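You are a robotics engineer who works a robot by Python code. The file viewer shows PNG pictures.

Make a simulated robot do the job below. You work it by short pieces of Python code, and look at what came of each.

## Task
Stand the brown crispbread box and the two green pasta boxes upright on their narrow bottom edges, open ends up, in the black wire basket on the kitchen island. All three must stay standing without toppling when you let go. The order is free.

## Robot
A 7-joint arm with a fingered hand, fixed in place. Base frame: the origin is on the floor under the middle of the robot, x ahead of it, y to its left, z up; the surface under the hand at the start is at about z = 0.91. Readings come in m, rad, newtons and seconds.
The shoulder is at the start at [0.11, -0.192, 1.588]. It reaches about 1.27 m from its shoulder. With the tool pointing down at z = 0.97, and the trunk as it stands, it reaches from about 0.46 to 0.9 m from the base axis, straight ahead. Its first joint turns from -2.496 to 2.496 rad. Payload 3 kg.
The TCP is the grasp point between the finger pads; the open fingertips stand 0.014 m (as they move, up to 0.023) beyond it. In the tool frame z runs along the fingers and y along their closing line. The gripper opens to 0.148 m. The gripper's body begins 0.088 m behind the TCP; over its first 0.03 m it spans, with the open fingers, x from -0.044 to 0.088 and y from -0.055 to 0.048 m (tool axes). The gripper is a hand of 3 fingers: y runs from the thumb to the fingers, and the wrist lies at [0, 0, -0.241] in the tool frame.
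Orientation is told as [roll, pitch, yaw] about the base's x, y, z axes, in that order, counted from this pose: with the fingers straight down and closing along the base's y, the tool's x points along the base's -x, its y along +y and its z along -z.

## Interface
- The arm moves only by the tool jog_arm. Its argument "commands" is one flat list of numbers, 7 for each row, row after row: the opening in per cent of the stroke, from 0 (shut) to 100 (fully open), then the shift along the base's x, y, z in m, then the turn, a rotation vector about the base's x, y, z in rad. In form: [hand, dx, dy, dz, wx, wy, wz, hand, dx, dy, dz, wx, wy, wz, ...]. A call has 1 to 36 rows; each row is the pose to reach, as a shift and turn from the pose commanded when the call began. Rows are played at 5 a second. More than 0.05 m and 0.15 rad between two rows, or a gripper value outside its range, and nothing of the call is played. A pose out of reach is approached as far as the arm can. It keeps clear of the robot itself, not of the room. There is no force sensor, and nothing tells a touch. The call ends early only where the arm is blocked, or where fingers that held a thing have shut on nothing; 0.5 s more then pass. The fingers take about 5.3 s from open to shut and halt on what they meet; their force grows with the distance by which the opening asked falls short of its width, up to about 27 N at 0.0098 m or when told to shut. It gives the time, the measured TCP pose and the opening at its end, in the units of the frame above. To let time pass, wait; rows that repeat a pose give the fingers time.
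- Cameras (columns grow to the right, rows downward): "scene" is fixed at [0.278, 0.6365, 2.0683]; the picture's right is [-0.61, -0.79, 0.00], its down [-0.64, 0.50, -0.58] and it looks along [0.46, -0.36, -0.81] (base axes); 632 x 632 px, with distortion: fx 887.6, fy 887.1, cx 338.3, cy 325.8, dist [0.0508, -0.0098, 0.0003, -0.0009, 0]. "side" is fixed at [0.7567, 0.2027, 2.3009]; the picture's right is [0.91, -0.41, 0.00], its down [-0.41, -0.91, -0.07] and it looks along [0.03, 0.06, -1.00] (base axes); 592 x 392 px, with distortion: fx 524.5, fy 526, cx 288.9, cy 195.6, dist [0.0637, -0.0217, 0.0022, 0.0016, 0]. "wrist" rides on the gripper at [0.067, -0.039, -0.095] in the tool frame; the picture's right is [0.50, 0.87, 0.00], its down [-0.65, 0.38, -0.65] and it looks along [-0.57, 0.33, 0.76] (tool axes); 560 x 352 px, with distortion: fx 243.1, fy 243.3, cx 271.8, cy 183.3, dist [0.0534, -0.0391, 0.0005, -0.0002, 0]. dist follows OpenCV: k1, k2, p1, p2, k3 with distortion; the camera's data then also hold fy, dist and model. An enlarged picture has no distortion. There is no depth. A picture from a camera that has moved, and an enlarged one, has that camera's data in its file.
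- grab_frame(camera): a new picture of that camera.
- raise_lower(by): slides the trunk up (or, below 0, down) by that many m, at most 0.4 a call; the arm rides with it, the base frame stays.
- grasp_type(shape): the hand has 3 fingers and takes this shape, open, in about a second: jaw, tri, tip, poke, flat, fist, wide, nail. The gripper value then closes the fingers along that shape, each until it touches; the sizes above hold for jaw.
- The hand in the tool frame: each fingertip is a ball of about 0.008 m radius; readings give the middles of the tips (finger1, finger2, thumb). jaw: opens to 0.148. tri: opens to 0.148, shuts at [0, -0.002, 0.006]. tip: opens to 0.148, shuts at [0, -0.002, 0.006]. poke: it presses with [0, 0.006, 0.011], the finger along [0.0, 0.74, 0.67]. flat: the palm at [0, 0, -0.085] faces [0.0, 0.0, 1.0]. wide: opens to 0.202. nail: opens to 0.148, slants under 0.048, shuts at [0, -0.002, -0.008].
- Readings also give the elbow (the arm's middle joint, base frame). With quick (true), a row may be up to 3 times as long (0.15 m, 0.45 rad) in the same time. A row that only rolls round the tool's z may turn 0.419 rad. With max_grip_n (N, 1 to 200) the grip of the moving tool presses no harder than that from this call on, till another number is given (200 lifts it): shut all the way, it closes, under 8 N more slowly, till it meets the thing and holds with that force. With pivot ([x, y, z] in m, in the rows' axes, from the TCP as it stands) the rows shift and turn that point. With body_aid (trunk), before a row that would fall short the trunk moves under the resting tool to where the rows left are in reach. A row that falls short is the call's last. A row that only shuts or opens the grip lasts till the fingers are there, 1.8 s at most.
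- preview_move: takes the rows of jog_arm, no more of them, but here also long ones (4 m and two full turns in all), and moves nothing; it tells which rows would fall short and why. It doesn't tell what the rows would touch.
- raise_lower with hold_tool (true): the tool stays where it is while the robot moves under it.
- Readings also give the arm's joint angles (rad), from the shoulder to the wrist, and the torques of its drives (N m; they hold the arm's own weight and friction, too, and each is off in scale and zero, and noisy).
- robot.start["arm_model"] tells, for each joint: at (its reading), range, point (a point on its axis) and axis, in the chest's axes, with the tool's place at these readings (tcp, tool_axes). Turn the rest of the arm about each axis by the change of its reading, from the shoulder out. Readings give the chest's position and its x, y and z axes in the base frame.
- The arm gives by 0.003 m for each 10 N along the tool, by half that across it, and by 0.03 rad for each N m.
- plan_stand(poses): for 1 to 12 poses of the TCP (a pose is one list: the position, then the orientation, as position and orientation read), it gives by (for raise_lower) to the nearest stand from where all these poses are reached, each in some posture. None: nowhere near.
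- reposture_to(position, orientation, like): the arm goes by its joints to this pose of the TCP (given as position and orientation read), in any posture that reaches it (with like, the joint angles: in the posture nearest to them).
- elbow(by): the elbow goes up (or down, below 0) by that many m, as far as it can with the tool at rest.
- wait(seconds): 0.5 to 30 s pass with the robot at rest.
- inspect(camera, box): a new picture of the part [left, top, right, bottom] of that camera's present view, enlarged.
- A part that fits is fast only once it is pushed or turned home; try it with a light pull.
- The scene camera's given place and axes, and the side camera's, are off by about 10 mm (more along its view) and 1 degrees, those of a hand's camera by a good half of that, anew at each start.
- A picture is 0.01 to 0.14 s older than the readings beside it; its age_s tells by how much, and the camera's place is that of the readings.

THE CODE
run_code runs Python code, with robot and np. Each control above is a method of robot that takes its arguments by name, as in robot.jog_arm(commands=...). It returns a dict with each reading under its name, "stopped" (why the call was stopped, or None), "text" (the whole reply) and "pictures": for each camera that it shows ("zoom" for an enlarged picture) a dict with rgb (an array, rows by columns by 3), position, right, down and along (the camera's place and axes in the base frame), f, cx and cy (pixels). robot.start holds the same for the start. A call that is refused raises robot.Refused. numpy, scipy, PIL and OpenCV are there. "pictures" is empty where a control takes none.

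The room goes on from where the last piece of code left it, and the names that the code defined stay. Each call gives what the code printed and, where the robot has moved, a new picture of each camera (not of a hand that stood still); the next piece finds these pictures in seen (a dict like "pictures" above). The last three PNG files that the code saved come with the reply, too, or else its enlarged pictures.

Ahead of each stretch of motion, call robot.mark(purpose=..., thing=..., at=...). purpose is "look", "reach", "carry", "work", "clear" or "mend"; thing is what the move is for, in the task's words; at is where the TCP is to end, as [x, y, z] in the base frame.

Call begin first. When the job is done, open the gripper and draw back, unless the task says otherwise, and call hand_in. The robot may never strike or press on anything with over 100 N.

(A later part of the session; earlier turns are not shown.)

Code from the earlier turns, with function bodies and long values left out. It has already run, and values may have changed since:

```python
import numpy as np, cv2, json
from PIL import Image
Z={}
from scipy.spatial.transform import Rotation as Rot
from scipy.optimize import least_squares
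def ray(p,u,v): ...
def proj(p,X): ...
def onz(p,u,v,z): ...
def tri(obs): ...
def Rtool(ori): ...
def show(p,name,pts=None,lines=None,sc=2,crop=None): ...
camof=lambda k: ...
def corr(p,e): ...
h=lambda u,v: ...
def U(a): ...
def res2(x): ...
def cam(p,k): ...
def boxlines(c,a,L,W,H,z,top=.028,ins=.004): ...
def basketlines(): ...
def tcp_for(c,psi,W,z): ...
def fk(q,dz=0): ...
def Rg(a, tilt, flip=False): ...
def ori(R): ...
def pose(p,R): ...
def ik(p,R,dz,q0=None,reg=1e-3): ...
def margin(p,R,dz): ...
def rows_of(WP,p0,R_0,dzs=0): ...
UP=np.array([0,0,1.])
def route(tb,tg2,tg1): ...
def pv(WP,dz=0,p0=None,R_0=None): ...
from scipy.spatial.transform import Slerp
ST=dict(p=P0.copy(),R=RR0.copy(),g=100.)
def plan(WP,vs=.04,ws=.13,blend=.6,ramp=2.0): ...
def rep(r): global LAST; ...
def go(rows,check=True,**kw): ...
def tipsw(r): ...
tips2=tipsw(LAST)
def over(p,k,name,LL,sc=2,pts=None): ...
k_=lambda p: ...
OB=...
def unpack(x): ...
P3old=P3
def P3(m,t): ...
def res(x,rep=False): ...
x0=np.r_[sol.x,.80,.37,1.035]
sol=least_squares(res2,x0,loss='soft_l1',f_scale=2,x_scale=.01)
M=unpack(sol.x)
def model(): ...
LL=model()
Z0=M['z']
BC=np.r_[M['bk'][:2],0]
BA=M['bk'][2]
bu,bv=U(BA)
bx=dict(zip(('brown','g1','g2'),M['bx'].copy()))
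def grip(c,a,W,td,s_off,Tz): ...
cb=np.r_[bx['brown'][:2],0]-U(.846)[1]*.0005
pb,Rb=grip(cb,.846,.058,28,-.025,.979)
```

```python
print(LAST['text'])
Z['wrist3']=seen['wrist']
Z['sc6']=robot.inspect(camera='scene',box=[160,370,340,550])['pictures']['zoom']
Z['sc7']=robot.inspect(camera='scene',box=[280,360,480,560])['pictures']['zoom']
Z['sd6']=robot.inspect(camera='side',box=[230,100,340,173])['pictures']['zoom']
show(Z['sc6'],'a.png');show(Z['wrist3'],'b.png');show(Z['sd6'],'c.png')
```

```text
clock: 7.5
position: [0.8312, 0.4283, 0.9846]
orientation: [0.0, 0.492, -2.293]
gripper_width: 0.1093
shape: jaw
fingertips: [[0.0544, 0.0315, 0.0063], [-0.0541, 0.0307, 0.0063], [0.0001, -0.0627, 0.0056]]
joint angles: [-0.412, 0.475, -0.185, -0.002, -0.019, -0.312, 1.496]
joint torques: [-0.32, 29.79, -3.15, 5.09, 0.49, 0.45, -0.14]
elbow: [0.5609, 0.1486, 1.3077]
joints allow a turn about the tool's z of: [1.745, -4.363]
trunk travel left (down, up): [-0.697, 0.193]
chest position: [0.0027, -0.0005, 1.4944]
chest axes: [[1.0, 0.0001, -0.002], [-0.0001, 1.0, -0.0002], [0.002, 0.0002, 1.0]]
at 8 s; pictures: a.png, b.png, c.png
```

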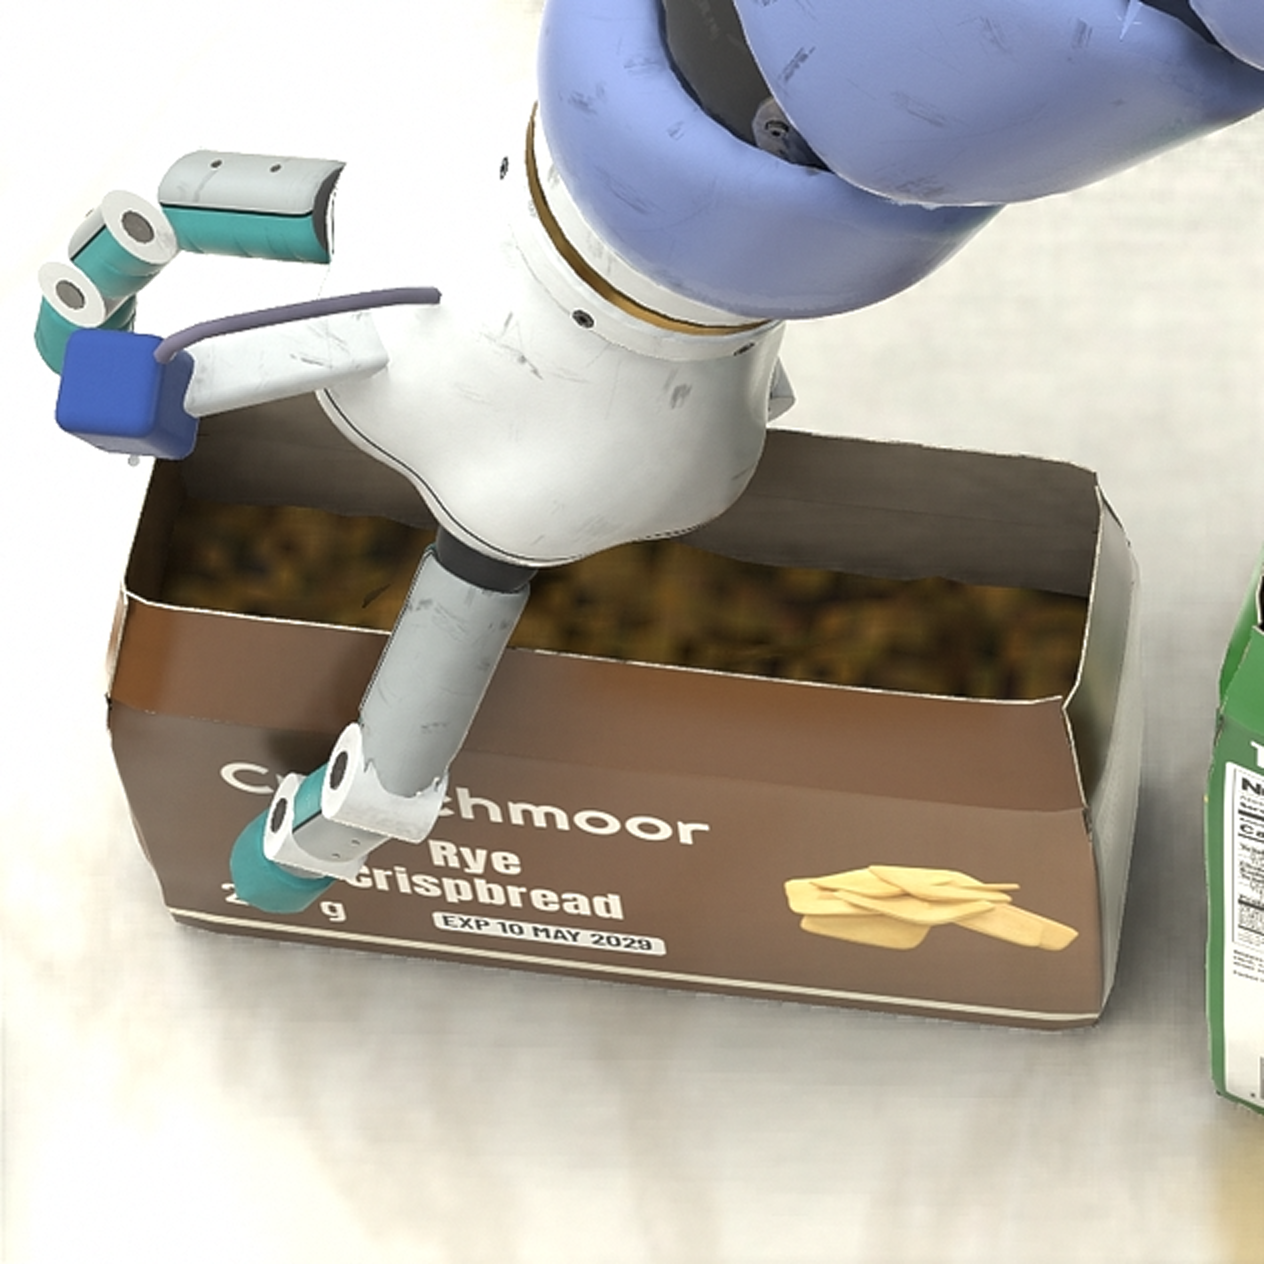

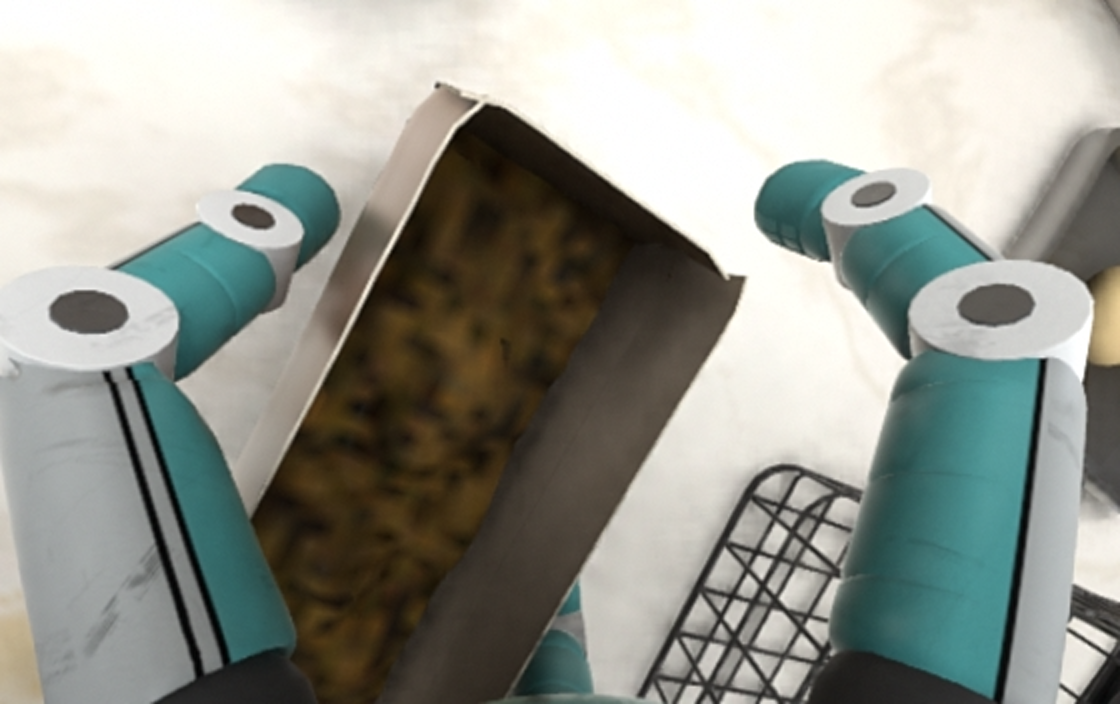

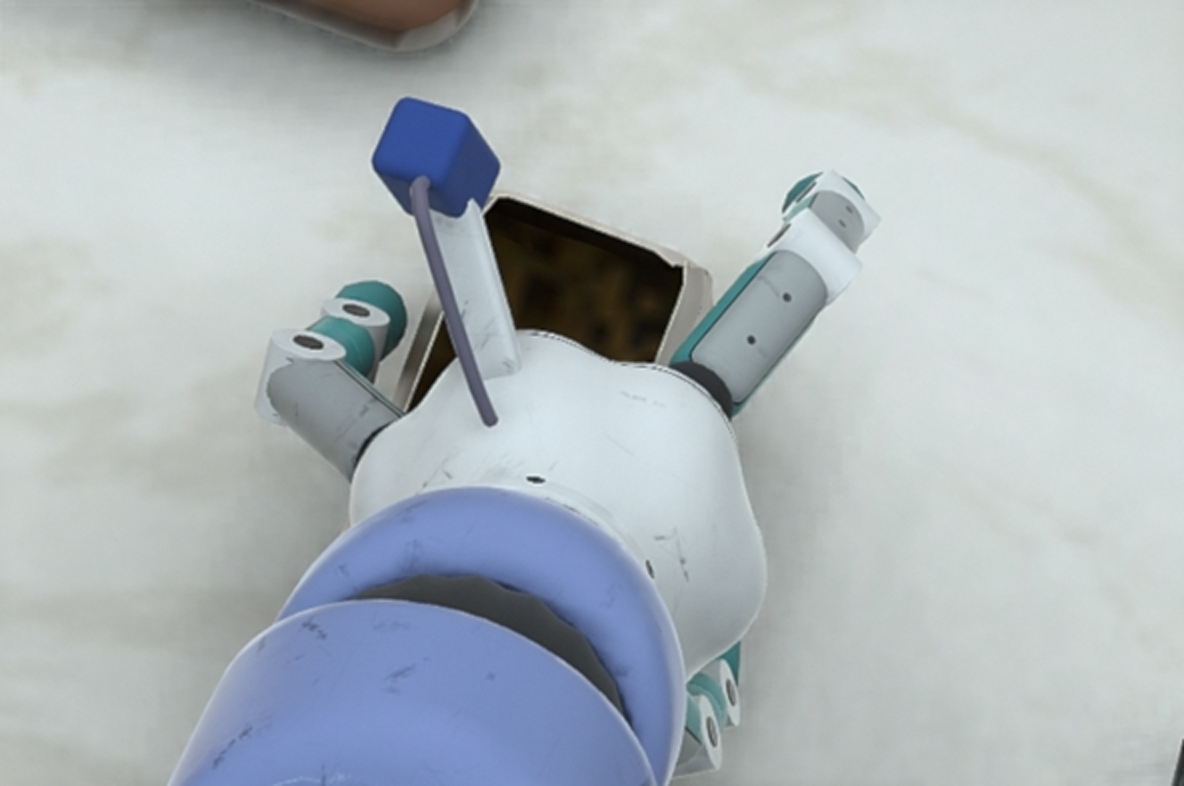

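```python
def fit6(obs,c0,x0=None,planar=False):
    c0=np.array(c0)
    C={k:cam(Z[k],camof(k)) for k in set(o[0] for o in obs)}
    def f(x):
        R=Rot.from_rotvec(x[3:]).as_matrix()
        r=np.concatenate([proj(C[k],c0+x[:3]+R@(P-c0))[0]-uv for k,P,uv in obs])
        return np.r_[r,1e5*x[2:5]] if planar else r
    r=least_squares(f,np.zeros(6) if x0 is None else x0,loss='soft_l1',f_scale=2,x_scale=.01)
    print('fit',r.x,'res',np.round(r.fun,1));return r.x
B=lambda *t:P3(M,('b',)+t);FPt=lambda i:M['fp'][i]
ob=[('sc6',FPt(0),h(126,592)),('sc6',FPt(1),h(1062,704)),('sc6',FPt(7),h(1097,474)),('sc6',B(0,1,1,1),h(107,705)),('sc6',B(0,-1,1,1),h(1088,808)),('sc6',B(0,1,1,0),h(175,922)),('sc6',B(0,-1,1,0),h(1100,1025)),
('wrist3',FPt(0),h(484,103)),('wrist3',B(0,1,1,1),h(438,86)),('sd6',FPt(0),h(495,197))]
c0=np.r_[bx['brown'][:2],Z0]
x=fit6(ob,c0,np.array([-.06,-.06,0,0,0,0]));xp=fit6(ob,c0,np.array([-.06,-.06,0,0,0,0]),True)
print(tri([(cam(Z['wrist3'],'wrist'),*h(484,103)),(cam(Z['sd6'],'side'),*h(495,197)),(cam(Z['sc6'],'scene'),*h(126,592))]))
print(tri([(cam(Z['wrist3'],'wrist'),*h(735,278)),(cam(Z['sd6'],'side'),*h(683,266))]))
nb=bx['brown'].copy();nb[:2]+=xp[:2];nb[2]+=xp[5];print(nb)
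LL=basketlines()
for b in (nb,bx['g1'],bx['g2']): LL+=boxlines(b[:2],*b[2:],M['z'],top=.03,ins=.005)
over(Z['wrist3'],'wrist','a.png',LL,pts=tipsw(LAST));over(Z['sd6'],'side','b.png',LL,pts=tipsw(LAST))
Image.fromarray(np.hstack([Z['sc2']['rgb'],Z['sc7']['rgb']]).astype(np.uint8)).save('c.png')
```

```text
fit [-0.0626 -0.0603 -0.0033 -0.002  -0.0032 -0.0546] res [ 1.7  1.1 -0.3  0.4 -2.7 -1.8 -2.3 -2.2  1.5  0.5  0.3  0.4  0.3  0.7
 -0.9 -0.1  9.4 -0.4 -0.9  1.7]
fit [-0.0642 -0.06   -0.     -0.      0.     -0.0607] res [ 1.9 -2.   0.7 -0.1 -0.8 -2.3 -2.2 -4.9  2.5  0.6  0.4 -1.   1.3  2.
 -2.1 -2.2  7.9 -2.2 -2.6  1.1 -0.1 -0.   0. ]
(array([0.8211, 0.4736, 1.0368]), [0.0005, 0.0003, 0.0002])
(array([0.8535, 0.4426, 1.0321]), [0.0002, 0.0002])
[0.7766 0.3983 0.7852 0.1854 0.055  0.0983]
at 8 s; pictures: a.png, b.png, c.png
```

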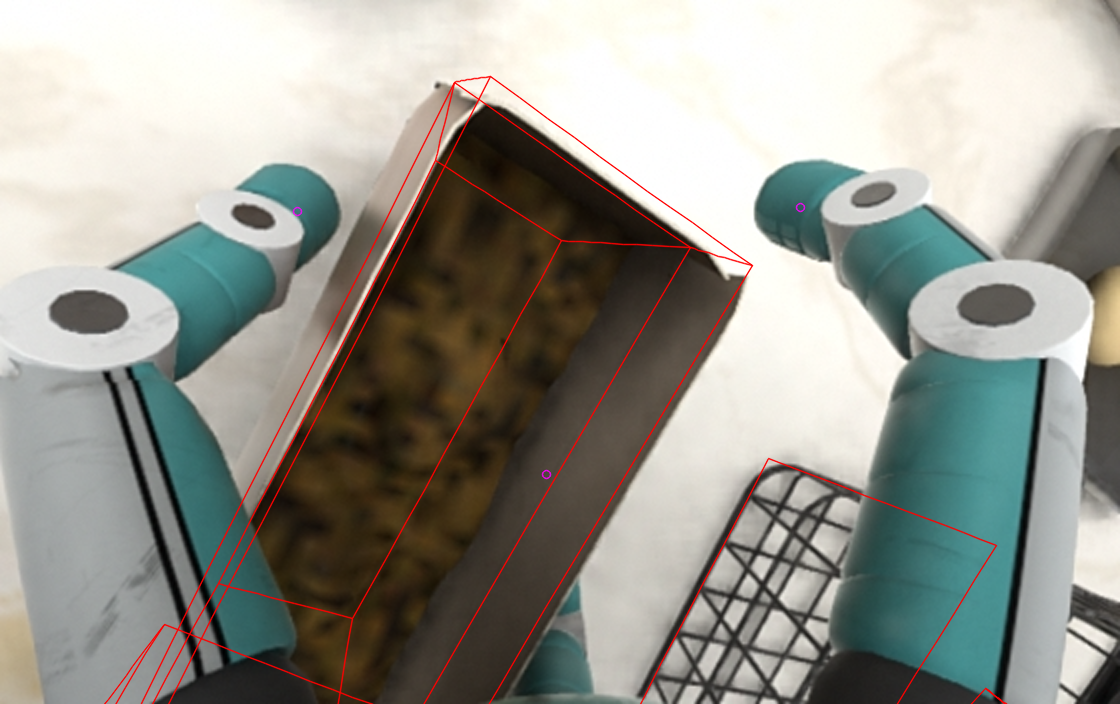

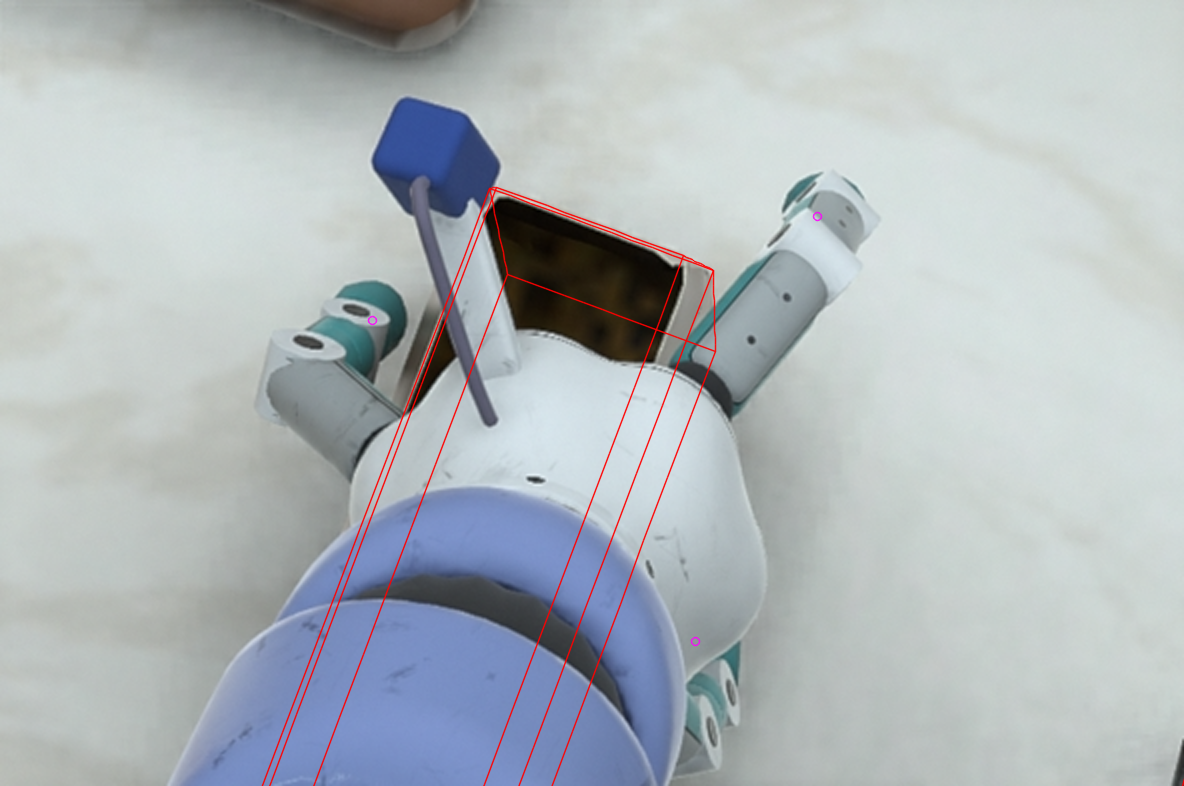

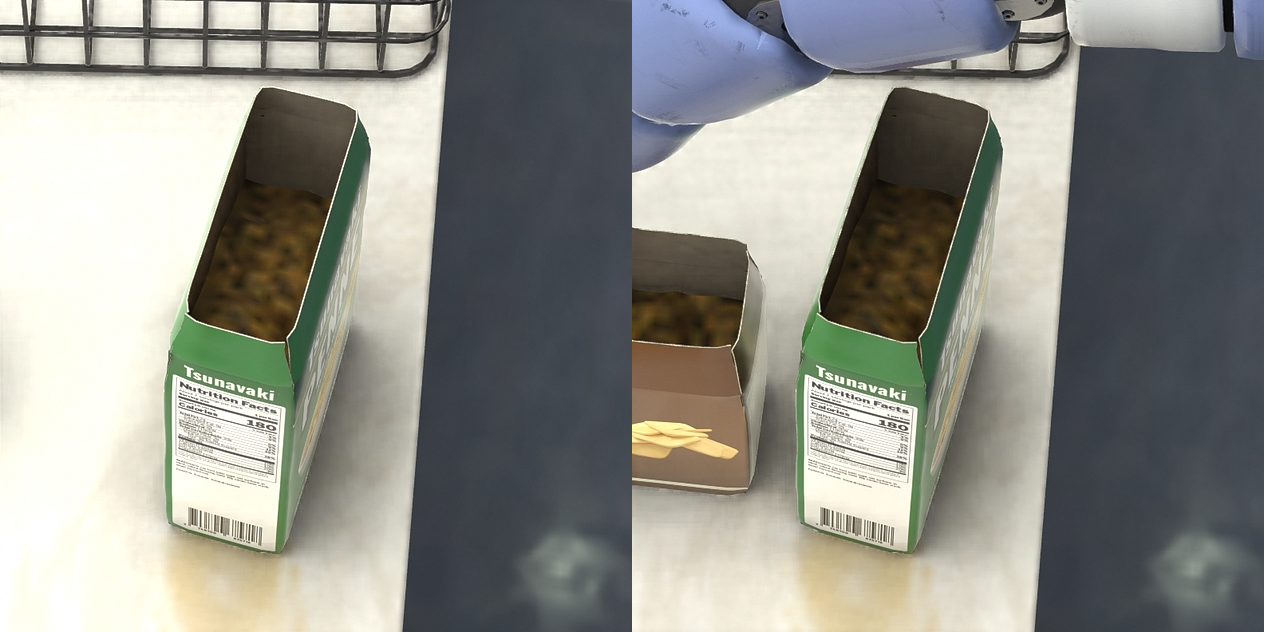

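```python
cb=np.array([.7768,.3985,0]);ab=.788
pb,Rb=grip(cb,ab,.063,18,-.010,.980)
slots={'brown':BC+bu*.010+bv*.036}
ps,Rs=grip(slots['brown'],BA,.063,18,-.010,.985)
print(pb,ps)
print(pv([(80,pb,Rb),(80,pb+UP*.18,Rb),(80,ps+UP*.18,Rs),(80,ps,Rs),(80,ps+[.015,.01,0],Rs)],0,ST['p'],ST['R']))
robot.mark(purpose='mend',thing='brown crispbread box',at=[float(x) for x in pb])
Rm=Slerp([0,1],Rot.from_matrix([ST['R'],Rb]))(.45).as_matrix()
go(plan([(82,ST['p']*.65+pb*.35+UP*.012,Rm),(80,pb,Rb)],vs=.016,ws=.05))
Z['wrist4']=robot.grab_frame(camera='wrist')['pictures']['wrist']
over(Z['wrist4'],'wrist','a.png',LL,pts=tipsw(LAST))
```

```text
[0.7778 0.3808 0.9857] [0.9086 0.1612 0.9907]
every row is in reach
7 rows
{'stopped': None, 'clock': 10.1, 'position': [0.7747, 0.3822, 0.9858], 'orientation': [-0.003, 0.316, -2.35], 'gripper_width': 0.1198, 'fingertips': [[0.0582, 0.0338, 0.0054], [-0.0587, 0.0342, 0.0058], [-0.0004, -0.0674, 0.0068]], 'joint angles': [-0.176, 0.536, -0.367, -0.077, -0.012, -0.326, 1.696], 'joint torques': [-0.25, 25.82, -0.53, 4.23, 0.48, 0.38, -0.18], 'chest position': [0.0027, -0.0008, 1.4948]}
err [-0.0031  0.0014  0.0001] [0.0033 0.0007 0.0045]
at 10 s; pictures: scene, wrist, side, a.png
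```

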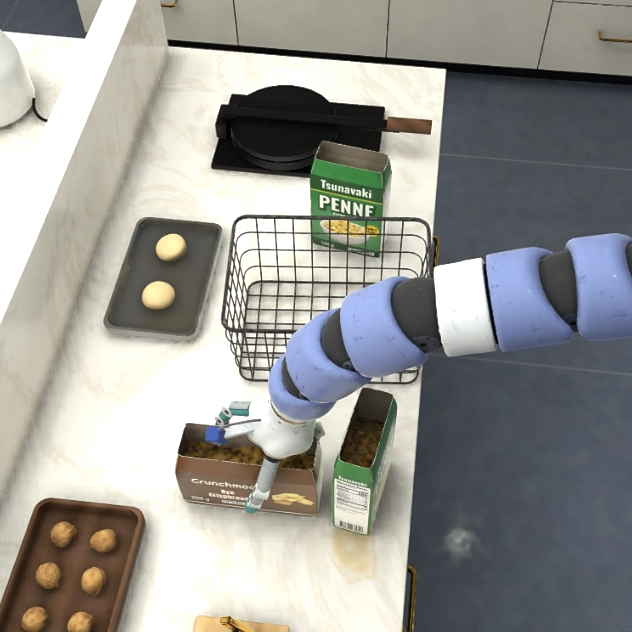

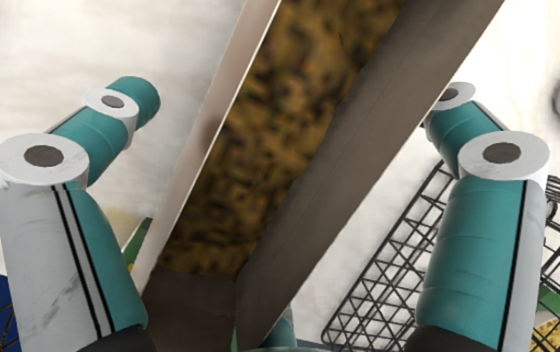

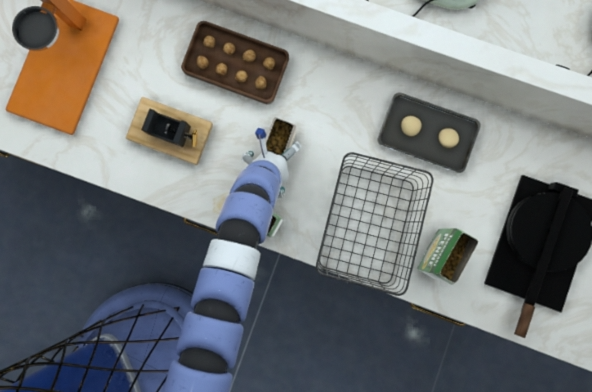

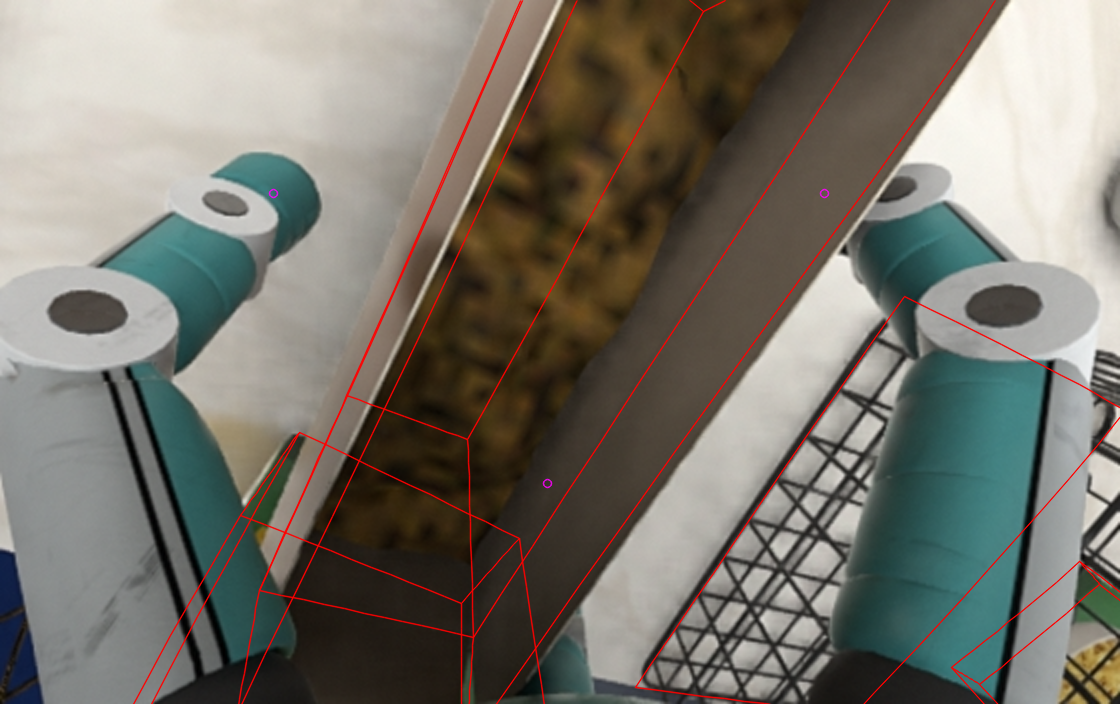

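```python
robot.mark(purpose='reach',thing='brown crispbread box',at=[float(x) for x in pb])
go([(0,ST['p'],ST['R'])],check=False,max_grip_n=15)
Z['sc8']=robot.inspect(camera='scene',box=[160,370,340,550])['pictures']['zoom']
Z['sd8']=robot.inspect(camera='side',box=[220,110,330,183])['pictures']['zoom']
over(Z['sc8'],'scene','a.png',[],pts=tipsw(LAST));over(Z['sd8'],'side','b.png',[],pts=tipsw(LAST))
```

```text
1 rows
{'stopped': None, 'clock': 13.9, 'position': [0.7752, 0.3823, 0.9858], 'orientation': [-0.003, 0.317, -2.349], 'gripper_width': 0.0705, 'fingertips': [[0.025, 0.0217, 0.0043], [-0.0281, 0.0209, 0.0047], [0.0005, -0.0516, 0.0053]], 'joint angles': [-0.175, 0.536, -0.367, -0.077, -0.012, -0.326, 1.695], 'joint torques': [-0.78, 24.82, -2.06, 3.75, 0.54, -0.61, -0.16], 'chest position': [0.0029, -0.0007, 1.4948]}
err [-0.0026  0.0015  0.0001] [0.004  0.     0.0055]
at 14 s; pictures: scene, wrist, side, a.png, b.png
```

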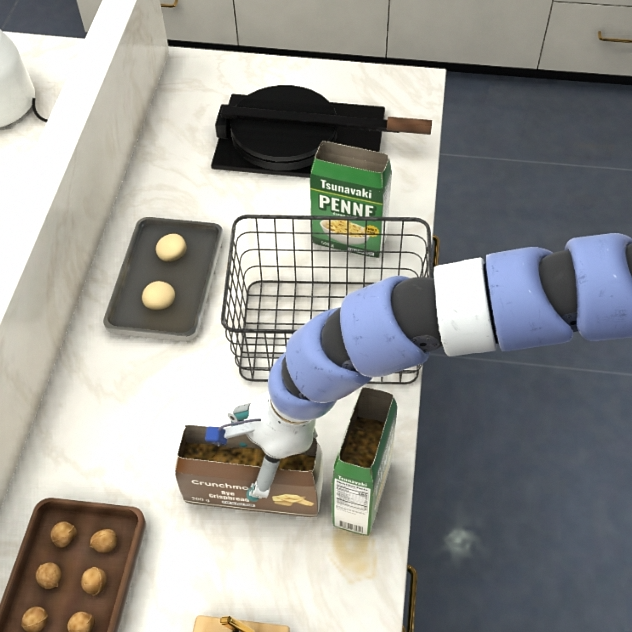

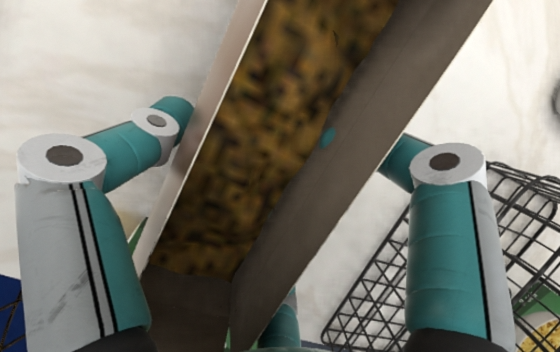

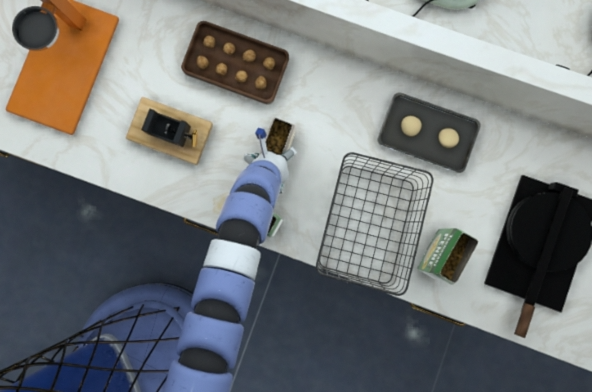

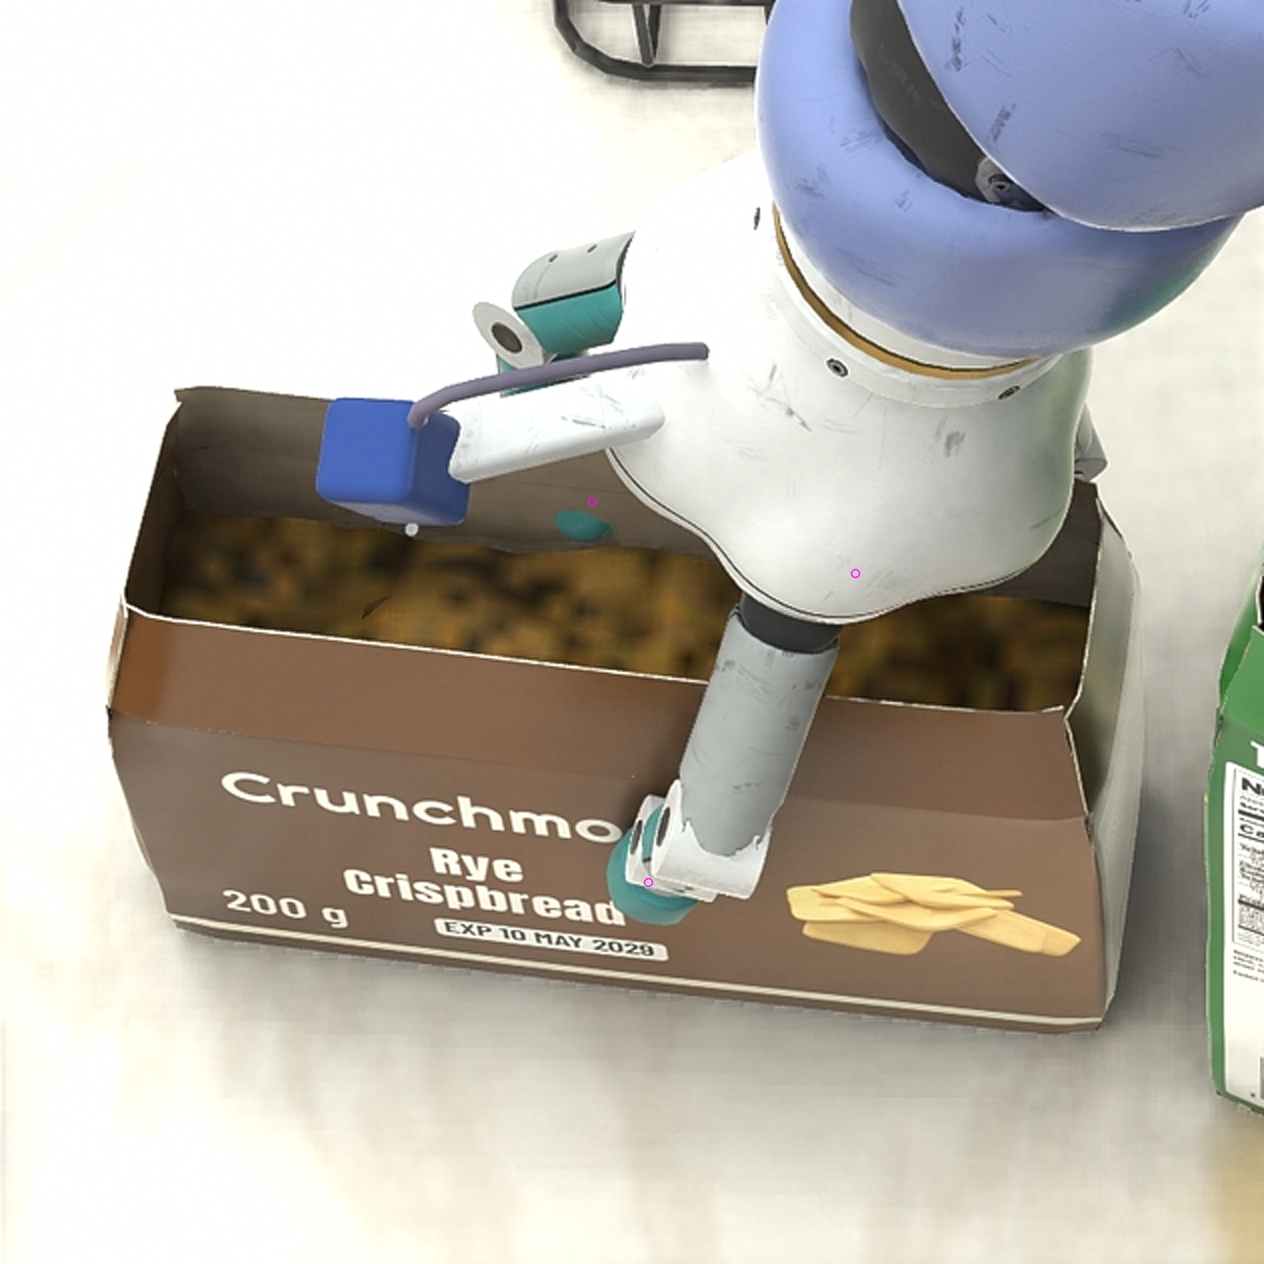

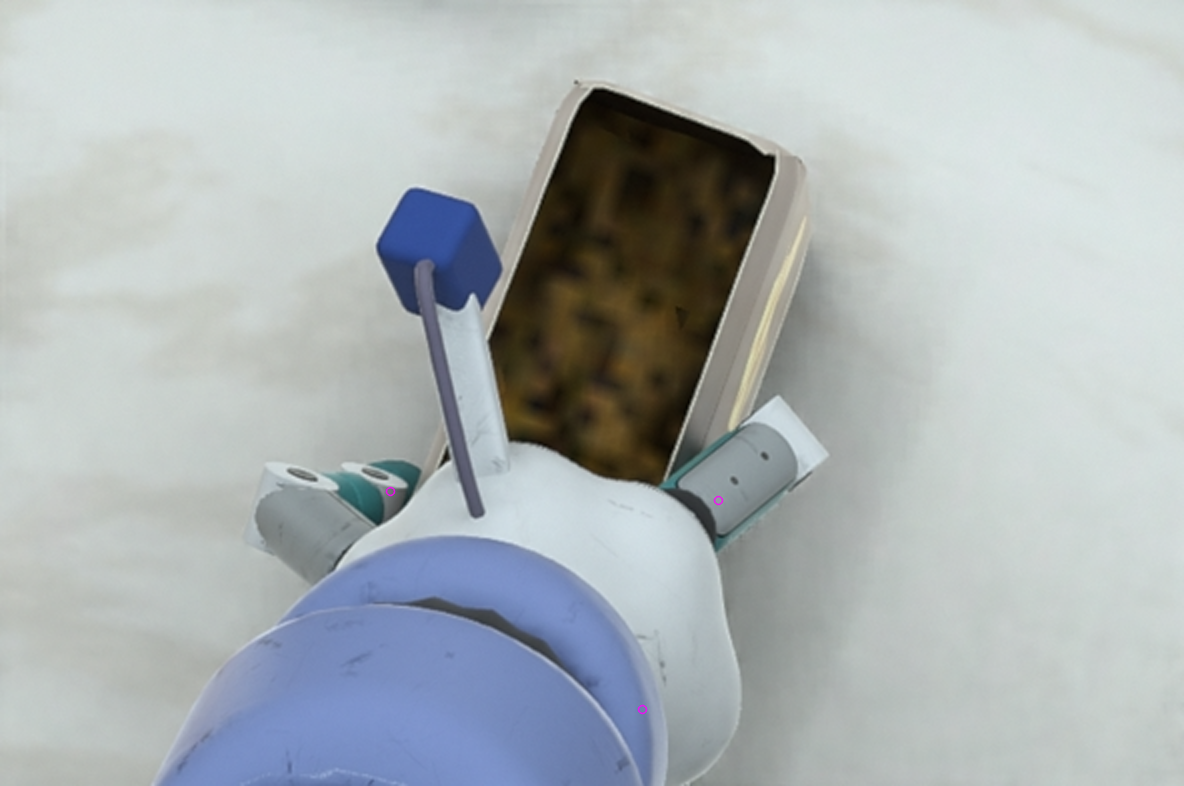

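```python
Z['wrist5']=seen['wrist'];G_b=dict(LAST)
def totool(X,r): return Rtool(r['orientation']).T@(np.array(X)-r['position'])
def T3(*o): 
    X,e=tri([(cam(Z[k],camof(k)),*uv) for k,uv in o]);print('  ',X,e);return X
print('thumb knuckle',totool(T3(('wrist5',(63,155)),('sd8',h(299,474)),('sc8',h(662,826))),LAST))
print('thumb distal',totool(T3(('wrist5',(155,120)),('sd8',h(374,471)),('sc8',h(636,833))),LAST))
print('f1 knuckle',totool(T3(('wrist5',(445,162)),('sc8',h(506,339))),LAST))
r3={'position':[0.8312, 0.4283, 0.9846],'orientation':[0.0, 0.492, -2.293]}
print('74% thumb knuckle',totool(T3(('wrist3',h(88,312)),('sd6',h(308,342)),('sc6',h(339,769))),r3))
print('74% f1 knuckle',totool(T3(('wrist3',h(995,304)),('sc6',h(138,227))),r3))
def tob(X): d=np.array(X)-BC;return np.array([d@bu,d@bv,X[2]])
a=T3(('sd8',h(592,88)),('sc8',h(126,603)));b=T3(('sd8',h(776,155)),('sc8',h(179,397)))
print(totool(a,LAST),totool(b,LAST))
print('g1 corners',[tob(B(1,i,j,1)) for i in(1,-1) for j in(1,-1)],tob(cb))
```

```text
[0.7242 0.4229 1.0339] [0.0005, 0.0008, 0.0005]
thumb knuckle [ 0.0085 -0.065  -0.0476]
   [0.7389 0.4216 1.0054] [0.0004, 0.0003, 0.0004]
thumb distal [ 0.0085 -0.0535 -0.0176]
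   [0.8209 0.39   1.0394] [0.0006, 0.0006]
f1 knuckle [ 0.0524  0.027  -0.0393]
   [0.7699 0.4621 1.0324] [0.0003, 0.0004, 0.0004]
74% thumb knuckle [ 0.0092 -0.0683 -0.0493]
   [0.8762 0.4343 1.0526] [0.0, 0.0]
74% f1 knuckle [ 0.0623  0.0298 -0.0437]
   [0.8193 0.4749 1.037 ] [0.0001, 0.0001]
   [0.8508 0.4442 1.035 ] [0.0, 0.0]
[ 0.1081 -0.0337 -0.0183] [ 0.1076  0.0103 -0.0165]
g1 corners [array([-0.0445,  0.2123,  1.0703]), array([-0.0936,  0.2261,  1.0703]), array([-0.0129,  0.3252,  1.0703]), array([-0.0621,  0.3389,  1.0703])] [0.0993 0.2747 0.    ]
at 14 s; pictures: none, as the robot has not moved
```

```python
Rt=Rtool(G_b['orientation']);pt=np.array(G_b['position'])
cbox=np.array([cb[0],cb[1],Z0]); cl=totool(cbox,G_b); cl[1]=-.0135; print(cl)
Rs=Rot.from_euler('z',BA-ab).as_matrix()@ST['R']
slots['brown']=BC+bu*.008+bv*.032
ps=slots['brown']+UP*(Z0+.004)-Rs@cl; print(ps,tob(ps))
H=.18
Rm=Slerp([0,1],Rot.from_matrix([ST['R'],Rs]))(.5).as_matrix()
pu=ST['p']+UP*H+bu*.008
robot.mark(purpose='carry',thing='brown crispbread box',at=[float(x) for x in ps])
rows=plan([(0,pu,ST['R']),(0,pu-bv*.12-bu*.02+UP*.005,Rm),(0,np.r_[ps[:2],pu[2]],Rs),(0,ps+UP*.10,Rs)],vs=.028,blend=.7)
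print(np.array([tob(r[1]) for r in rows]))
go(rows)
```

```text
[-0.0126 -0.0135  0.0792]
[0.9104 0.1565 0.9899] [-0.0044  0.0185  0.9899]
[[ 0.0864  0.2628  0.9926]
 [ 0.0874  0.2628  1.0133]
 [ 0.0886  0.2628  1.0409]
 [ 0.0898  0.2628  1.0685]
 [ 0.091   0.2628  1.0961]
 [ 0.0922  0.2627  1.1236]
 [ 0.0929  0.2602  1.1488]
 [ 0.0914  0.2469  1.1634]
 [ 0.0874  0.2224  1.1673]
 [ 0.0829  0.1953  1.1685]
 [ 0.078   0.1682  1.1696]
 [ 0.0705  0.1421  1.1701]
 [ 0.0581  0.1179  1.1697]
 [ 0.0436  0.0945  1.1688]
 [ 0.0288  0.0711  1.1678]
 [ 0.0142  0.048   1.1666]
 [ 0.0019  0.0285  1.1613]
 [-0.0037  0.0198  1.1437]
 [-0.0044  0.0185  1.1175]
 [-0.0044  0.0185  1.0968]
 [-0.0044  0.0185  1.0899]]
21 rows
{'stopped': None, 'clock': 19.4, 'position': [0.9087, 0.1564, 1.0924], 'orientation': [0.002, 0.309, -2.252], 'gripper_width': 0.0709, 'fingertips': [[0.0233, 0.0181, 0.0039], [-0.0245, 0.0183, 0.0035], [-0.0002, -0.0532, 0.0061]], 'joint angles': [0.293, 0.518, -0.44, 0.028, 0.079, -0.459, 1.262], 'joint torques': [-1.27, 27.99, -1.47, 8.83, 0.71, 1.53, -0.14], 'chest position': [0.0038, -0.0023, 1.4932]}
err [-0.0017 -0.0001  0.0025] [-0.0052  0.0018  0.0001]
at 19 s; pictures: scene, wrist, side
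```

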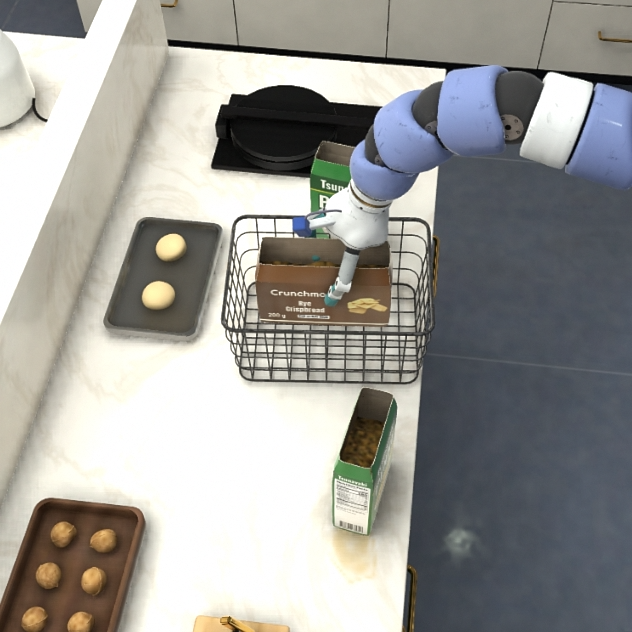

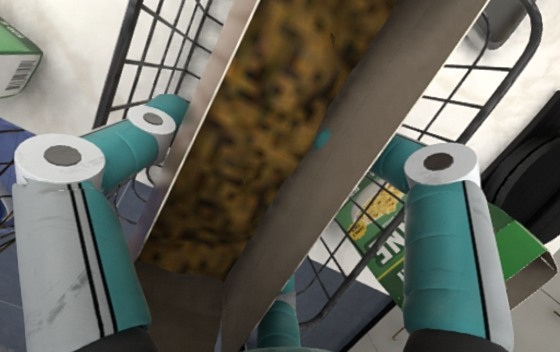

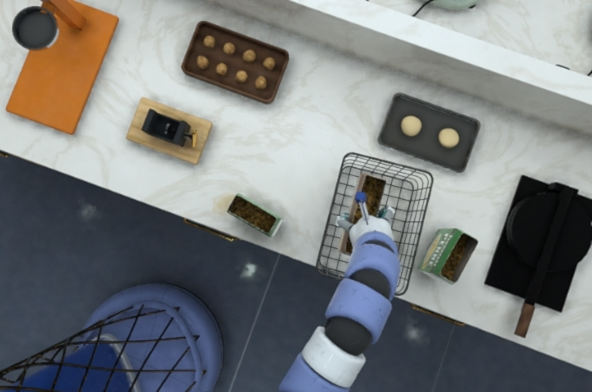

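```python
Z['wrist6']=seen['wrist']
Z['sc9']=robot.inspect(camera='scene',box=[240,190,410,360])['pictures']['zoom']
Z['sd9']=robot.inspect(camera='side',box=[295,165,445,265])['pictures']['zoom']
LL=basketlines()
for b in (bx['g1'],bx['g2']): LL+=boxlines(b[:2],*b[2:],M['z'],top=.03,ins=.005)
over(Z['sc9'],'scene','a.png',[],pts=tipsw(LAST));over(Z['sd9'],'side','b.png',[],pts=tipsw(LAST));over(Z['wrist6'],'wrist','c.png',LL,pts=tipsw(LAST))
```

```text
at 19 s; pictures: a.png, b.png, c.png
```

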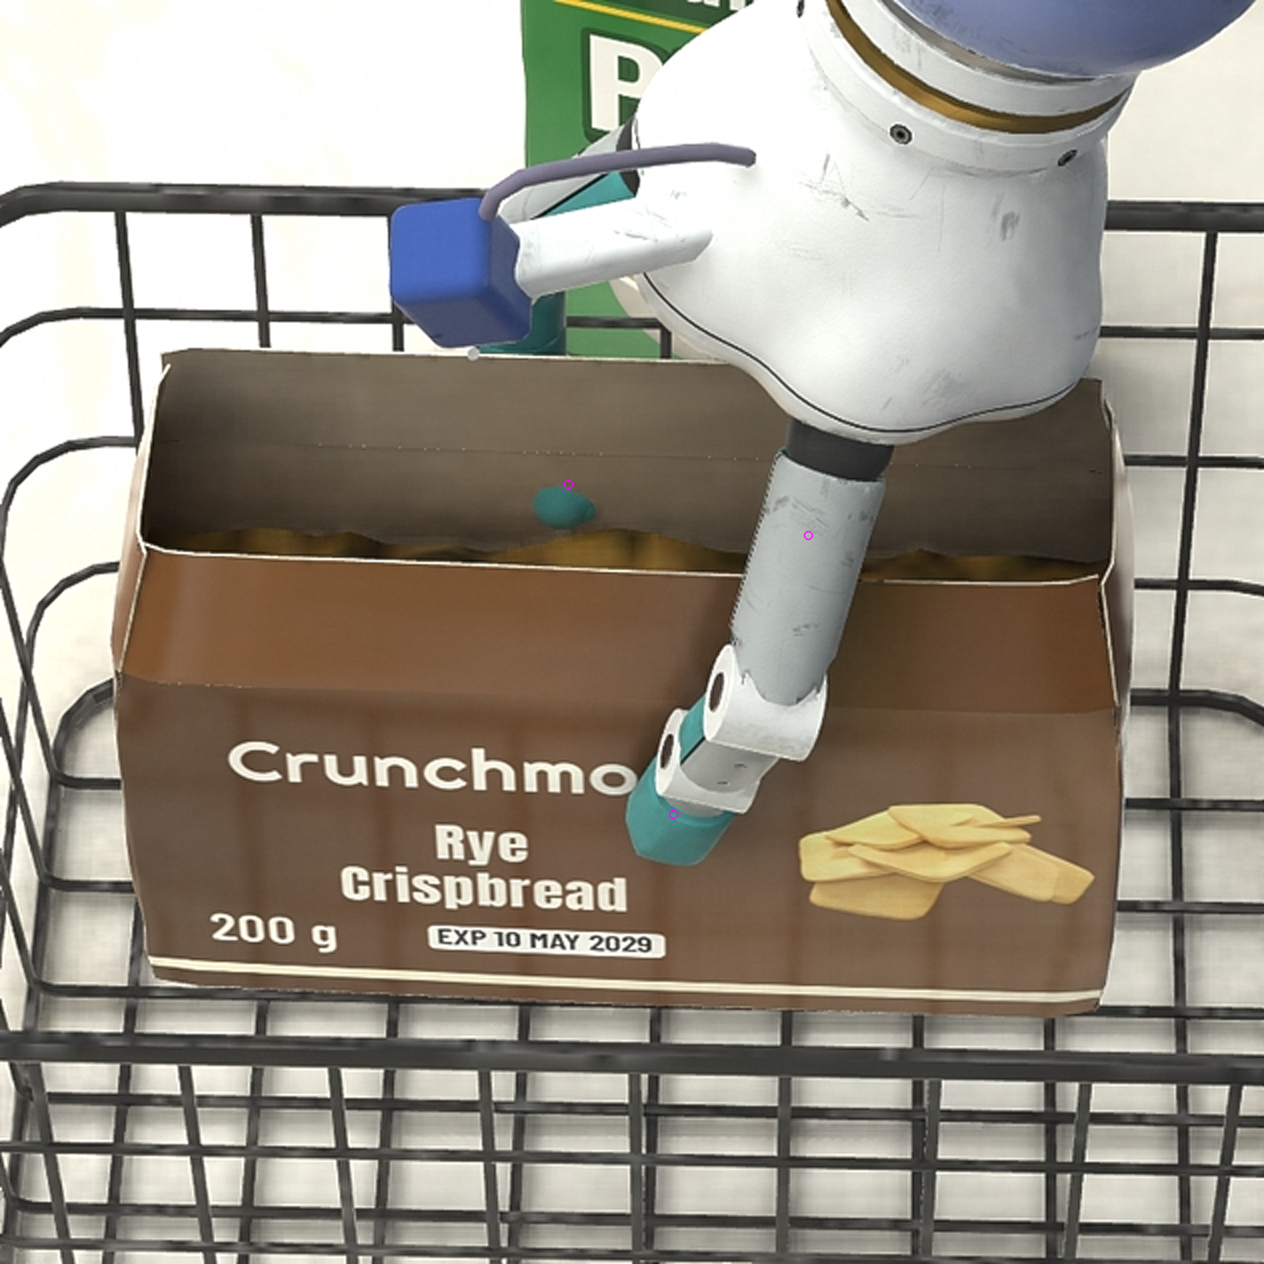

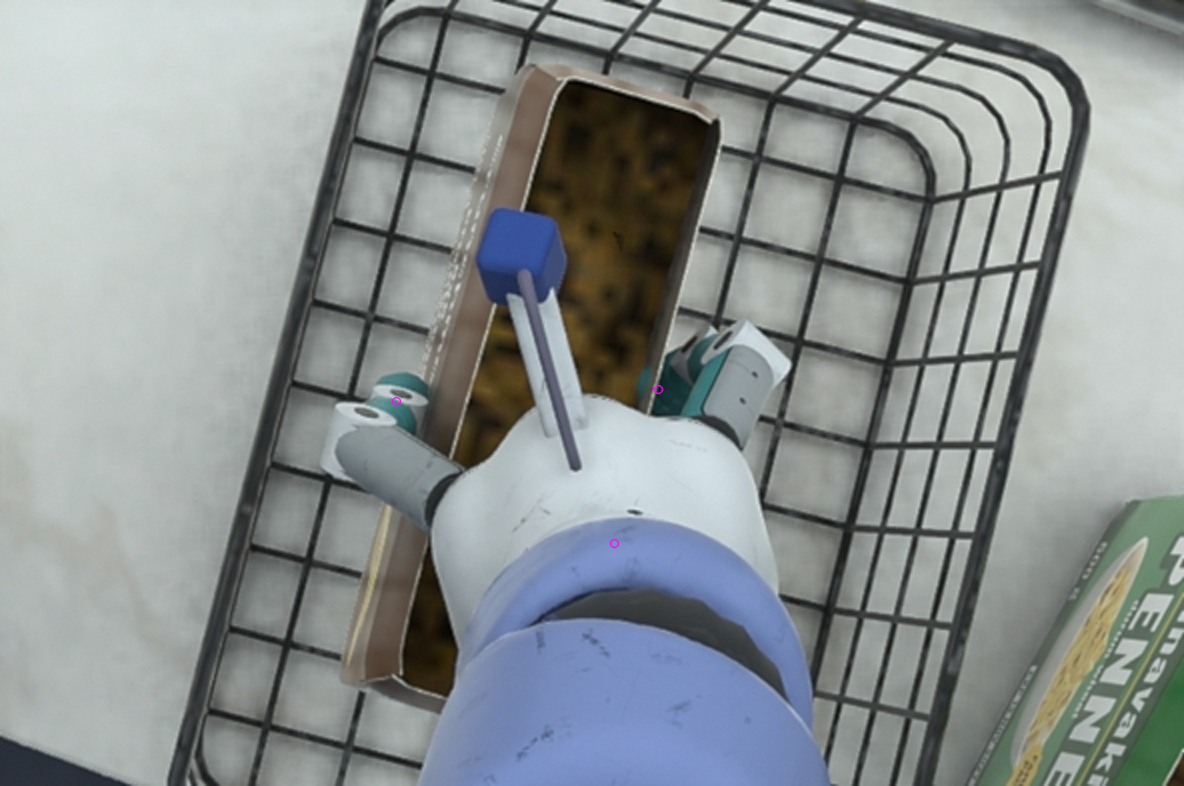

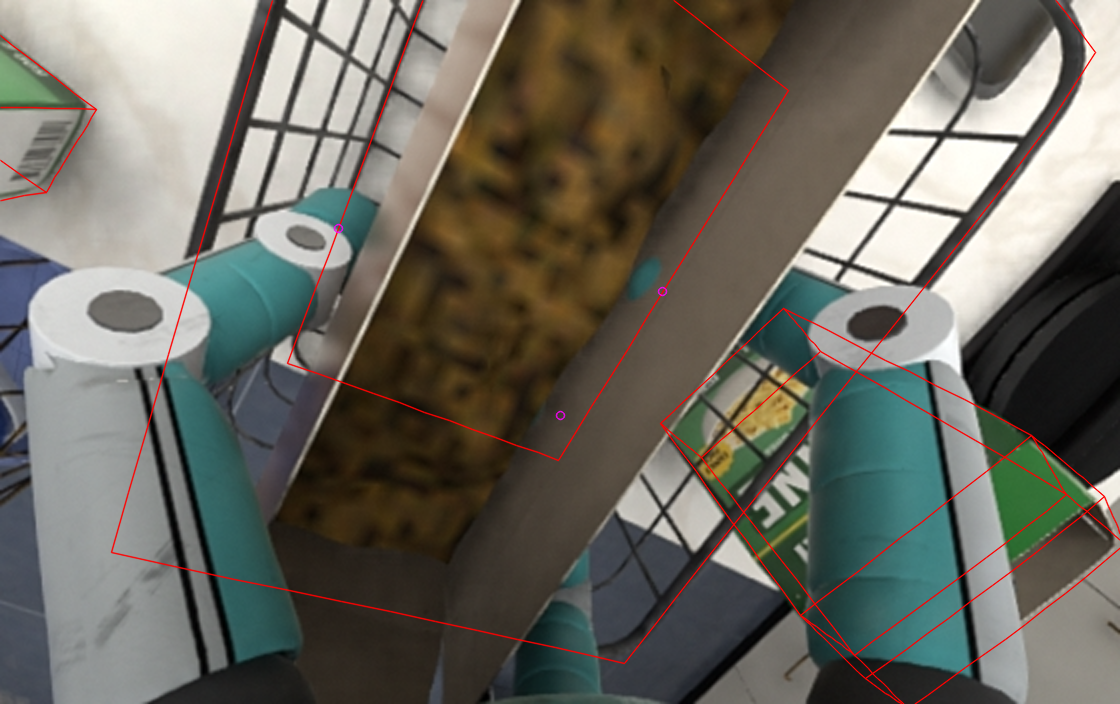

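```python
# reference: same features in the first pictures
def brown_obs(sc,sd,L):
    return [(k,P,uv) for (k,P),uv in zip([(sc,FPt(0)),(sc,FPt(1)),(sc,FPt(7)),(sc,B(0,1,1,1)),(sc,B(0,-1,1,1)),(sc,B(0,1,1,0)),(sc,B(0,-1,1,0)),(sd,FPt(0)),(sd,FPt(1)),(sd,B(0,-1,1,1)),(sd,B(0,-1,1,0))],L) if uv is not None]
ob=brown_obs('sc9','sd9',[h(142,543),h(1102,578),h(1102,381),h(116,672),h(1120,712),h(155,978),h(1098,1012),h(563,80),h(399,677),h(362,688),h(340,682)])
x=fit6(ob,c0,np.array([.07,-.28,.1,0,0,.04]))
print('bottom centre',tob(c0+x[:3]),'roll about u',x[3:]@bu,'pitch about v',x[3:]@bv,'yaw rel',.8458+x[5]-BA,'tcp',tob(LAST['position']))
print(tob(T3(('wrist6',h(126,311)),('sd9',h(367,413)),('sc9',h(717,689)))))
```

```text
fit [ 0.0658 -0.2865  0.103  -0.022  -0.0128  0.0127] res [ 3.5 -3.8 -1.3  2.6 -1.4 -1.7 -1.9  1.1  1.6 -0.8 -0.1  0.4  2.2  1.1
 -0.4  2.1 -2.1 -0.9  0.7 -0.7  2.5 -1.3]
bottom centre [0.005  0.0311 1.0097] roll about u -0.023838237632706472 pitch about v 0.009016031970088113 yaw rel -0.03043517592559719 tcp [-0.0056  0.0197  1.0924]
   [0.8545 0.1921 1.1383] [0.0003, 0.0004, 0.0003]
[-0.012   0.0843  1.1383]
at 19 s; pictures: none, as the robot has not moved
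```

```python
Rs2=Rot.from_rotvec(bu*.015-bv*.004+UP*.012).as_matrix()@Rs
ps2=ps.copy();ps2[2]=.9885
robot.mark(purpose='carry',thing='brown crispbread box',at=[float(x) for x in ps2])
go(plan([(0,ps2+UP*.03,Rs2),(0,ps2,Rs2)],vs=.018,ramp=3))
Z['sc10']=robot.inspect(camera='scene',box=[220,220,440,400])['pictures']['zoom']
Z['sd10']=robot.inspect(camera='side',box=[295,165,445,265])['pictures']['zoom']
print(tob(LAST['position']))
```

```text
9 rows
{'stopped': None, 'clock': 21.6, 'position': [0.9061, 0.1563, 0.9904], 'orientation': [-0.016, 0.317, -2.242], 'gripper_width': 0.071, 'fingertips': [[0.0233, 0.0181, 0.0039], [-0.0262, 0.0179, 0.0038], [-0.0002, -0.0532, 0.0061]], 'joint angles': [0.199, 0.483, -0.368, 0.002, 0.051, -0.4, 1.178], 'joint torques': [-0.48, 17.08, -3.53, -4.06, 0.54, -1.99, -0.23], 'chest position': [0.0033, -0.0023, 1.4934]}
err [-0.0043 -0.0002  0.0019] [-0.0008  0.0009  0.0037]
[-0.0073  0.0217  0.9904]
at 22 s; pictures: scene, wrist, side, 162_zoom.png, 163_zoom.png
```

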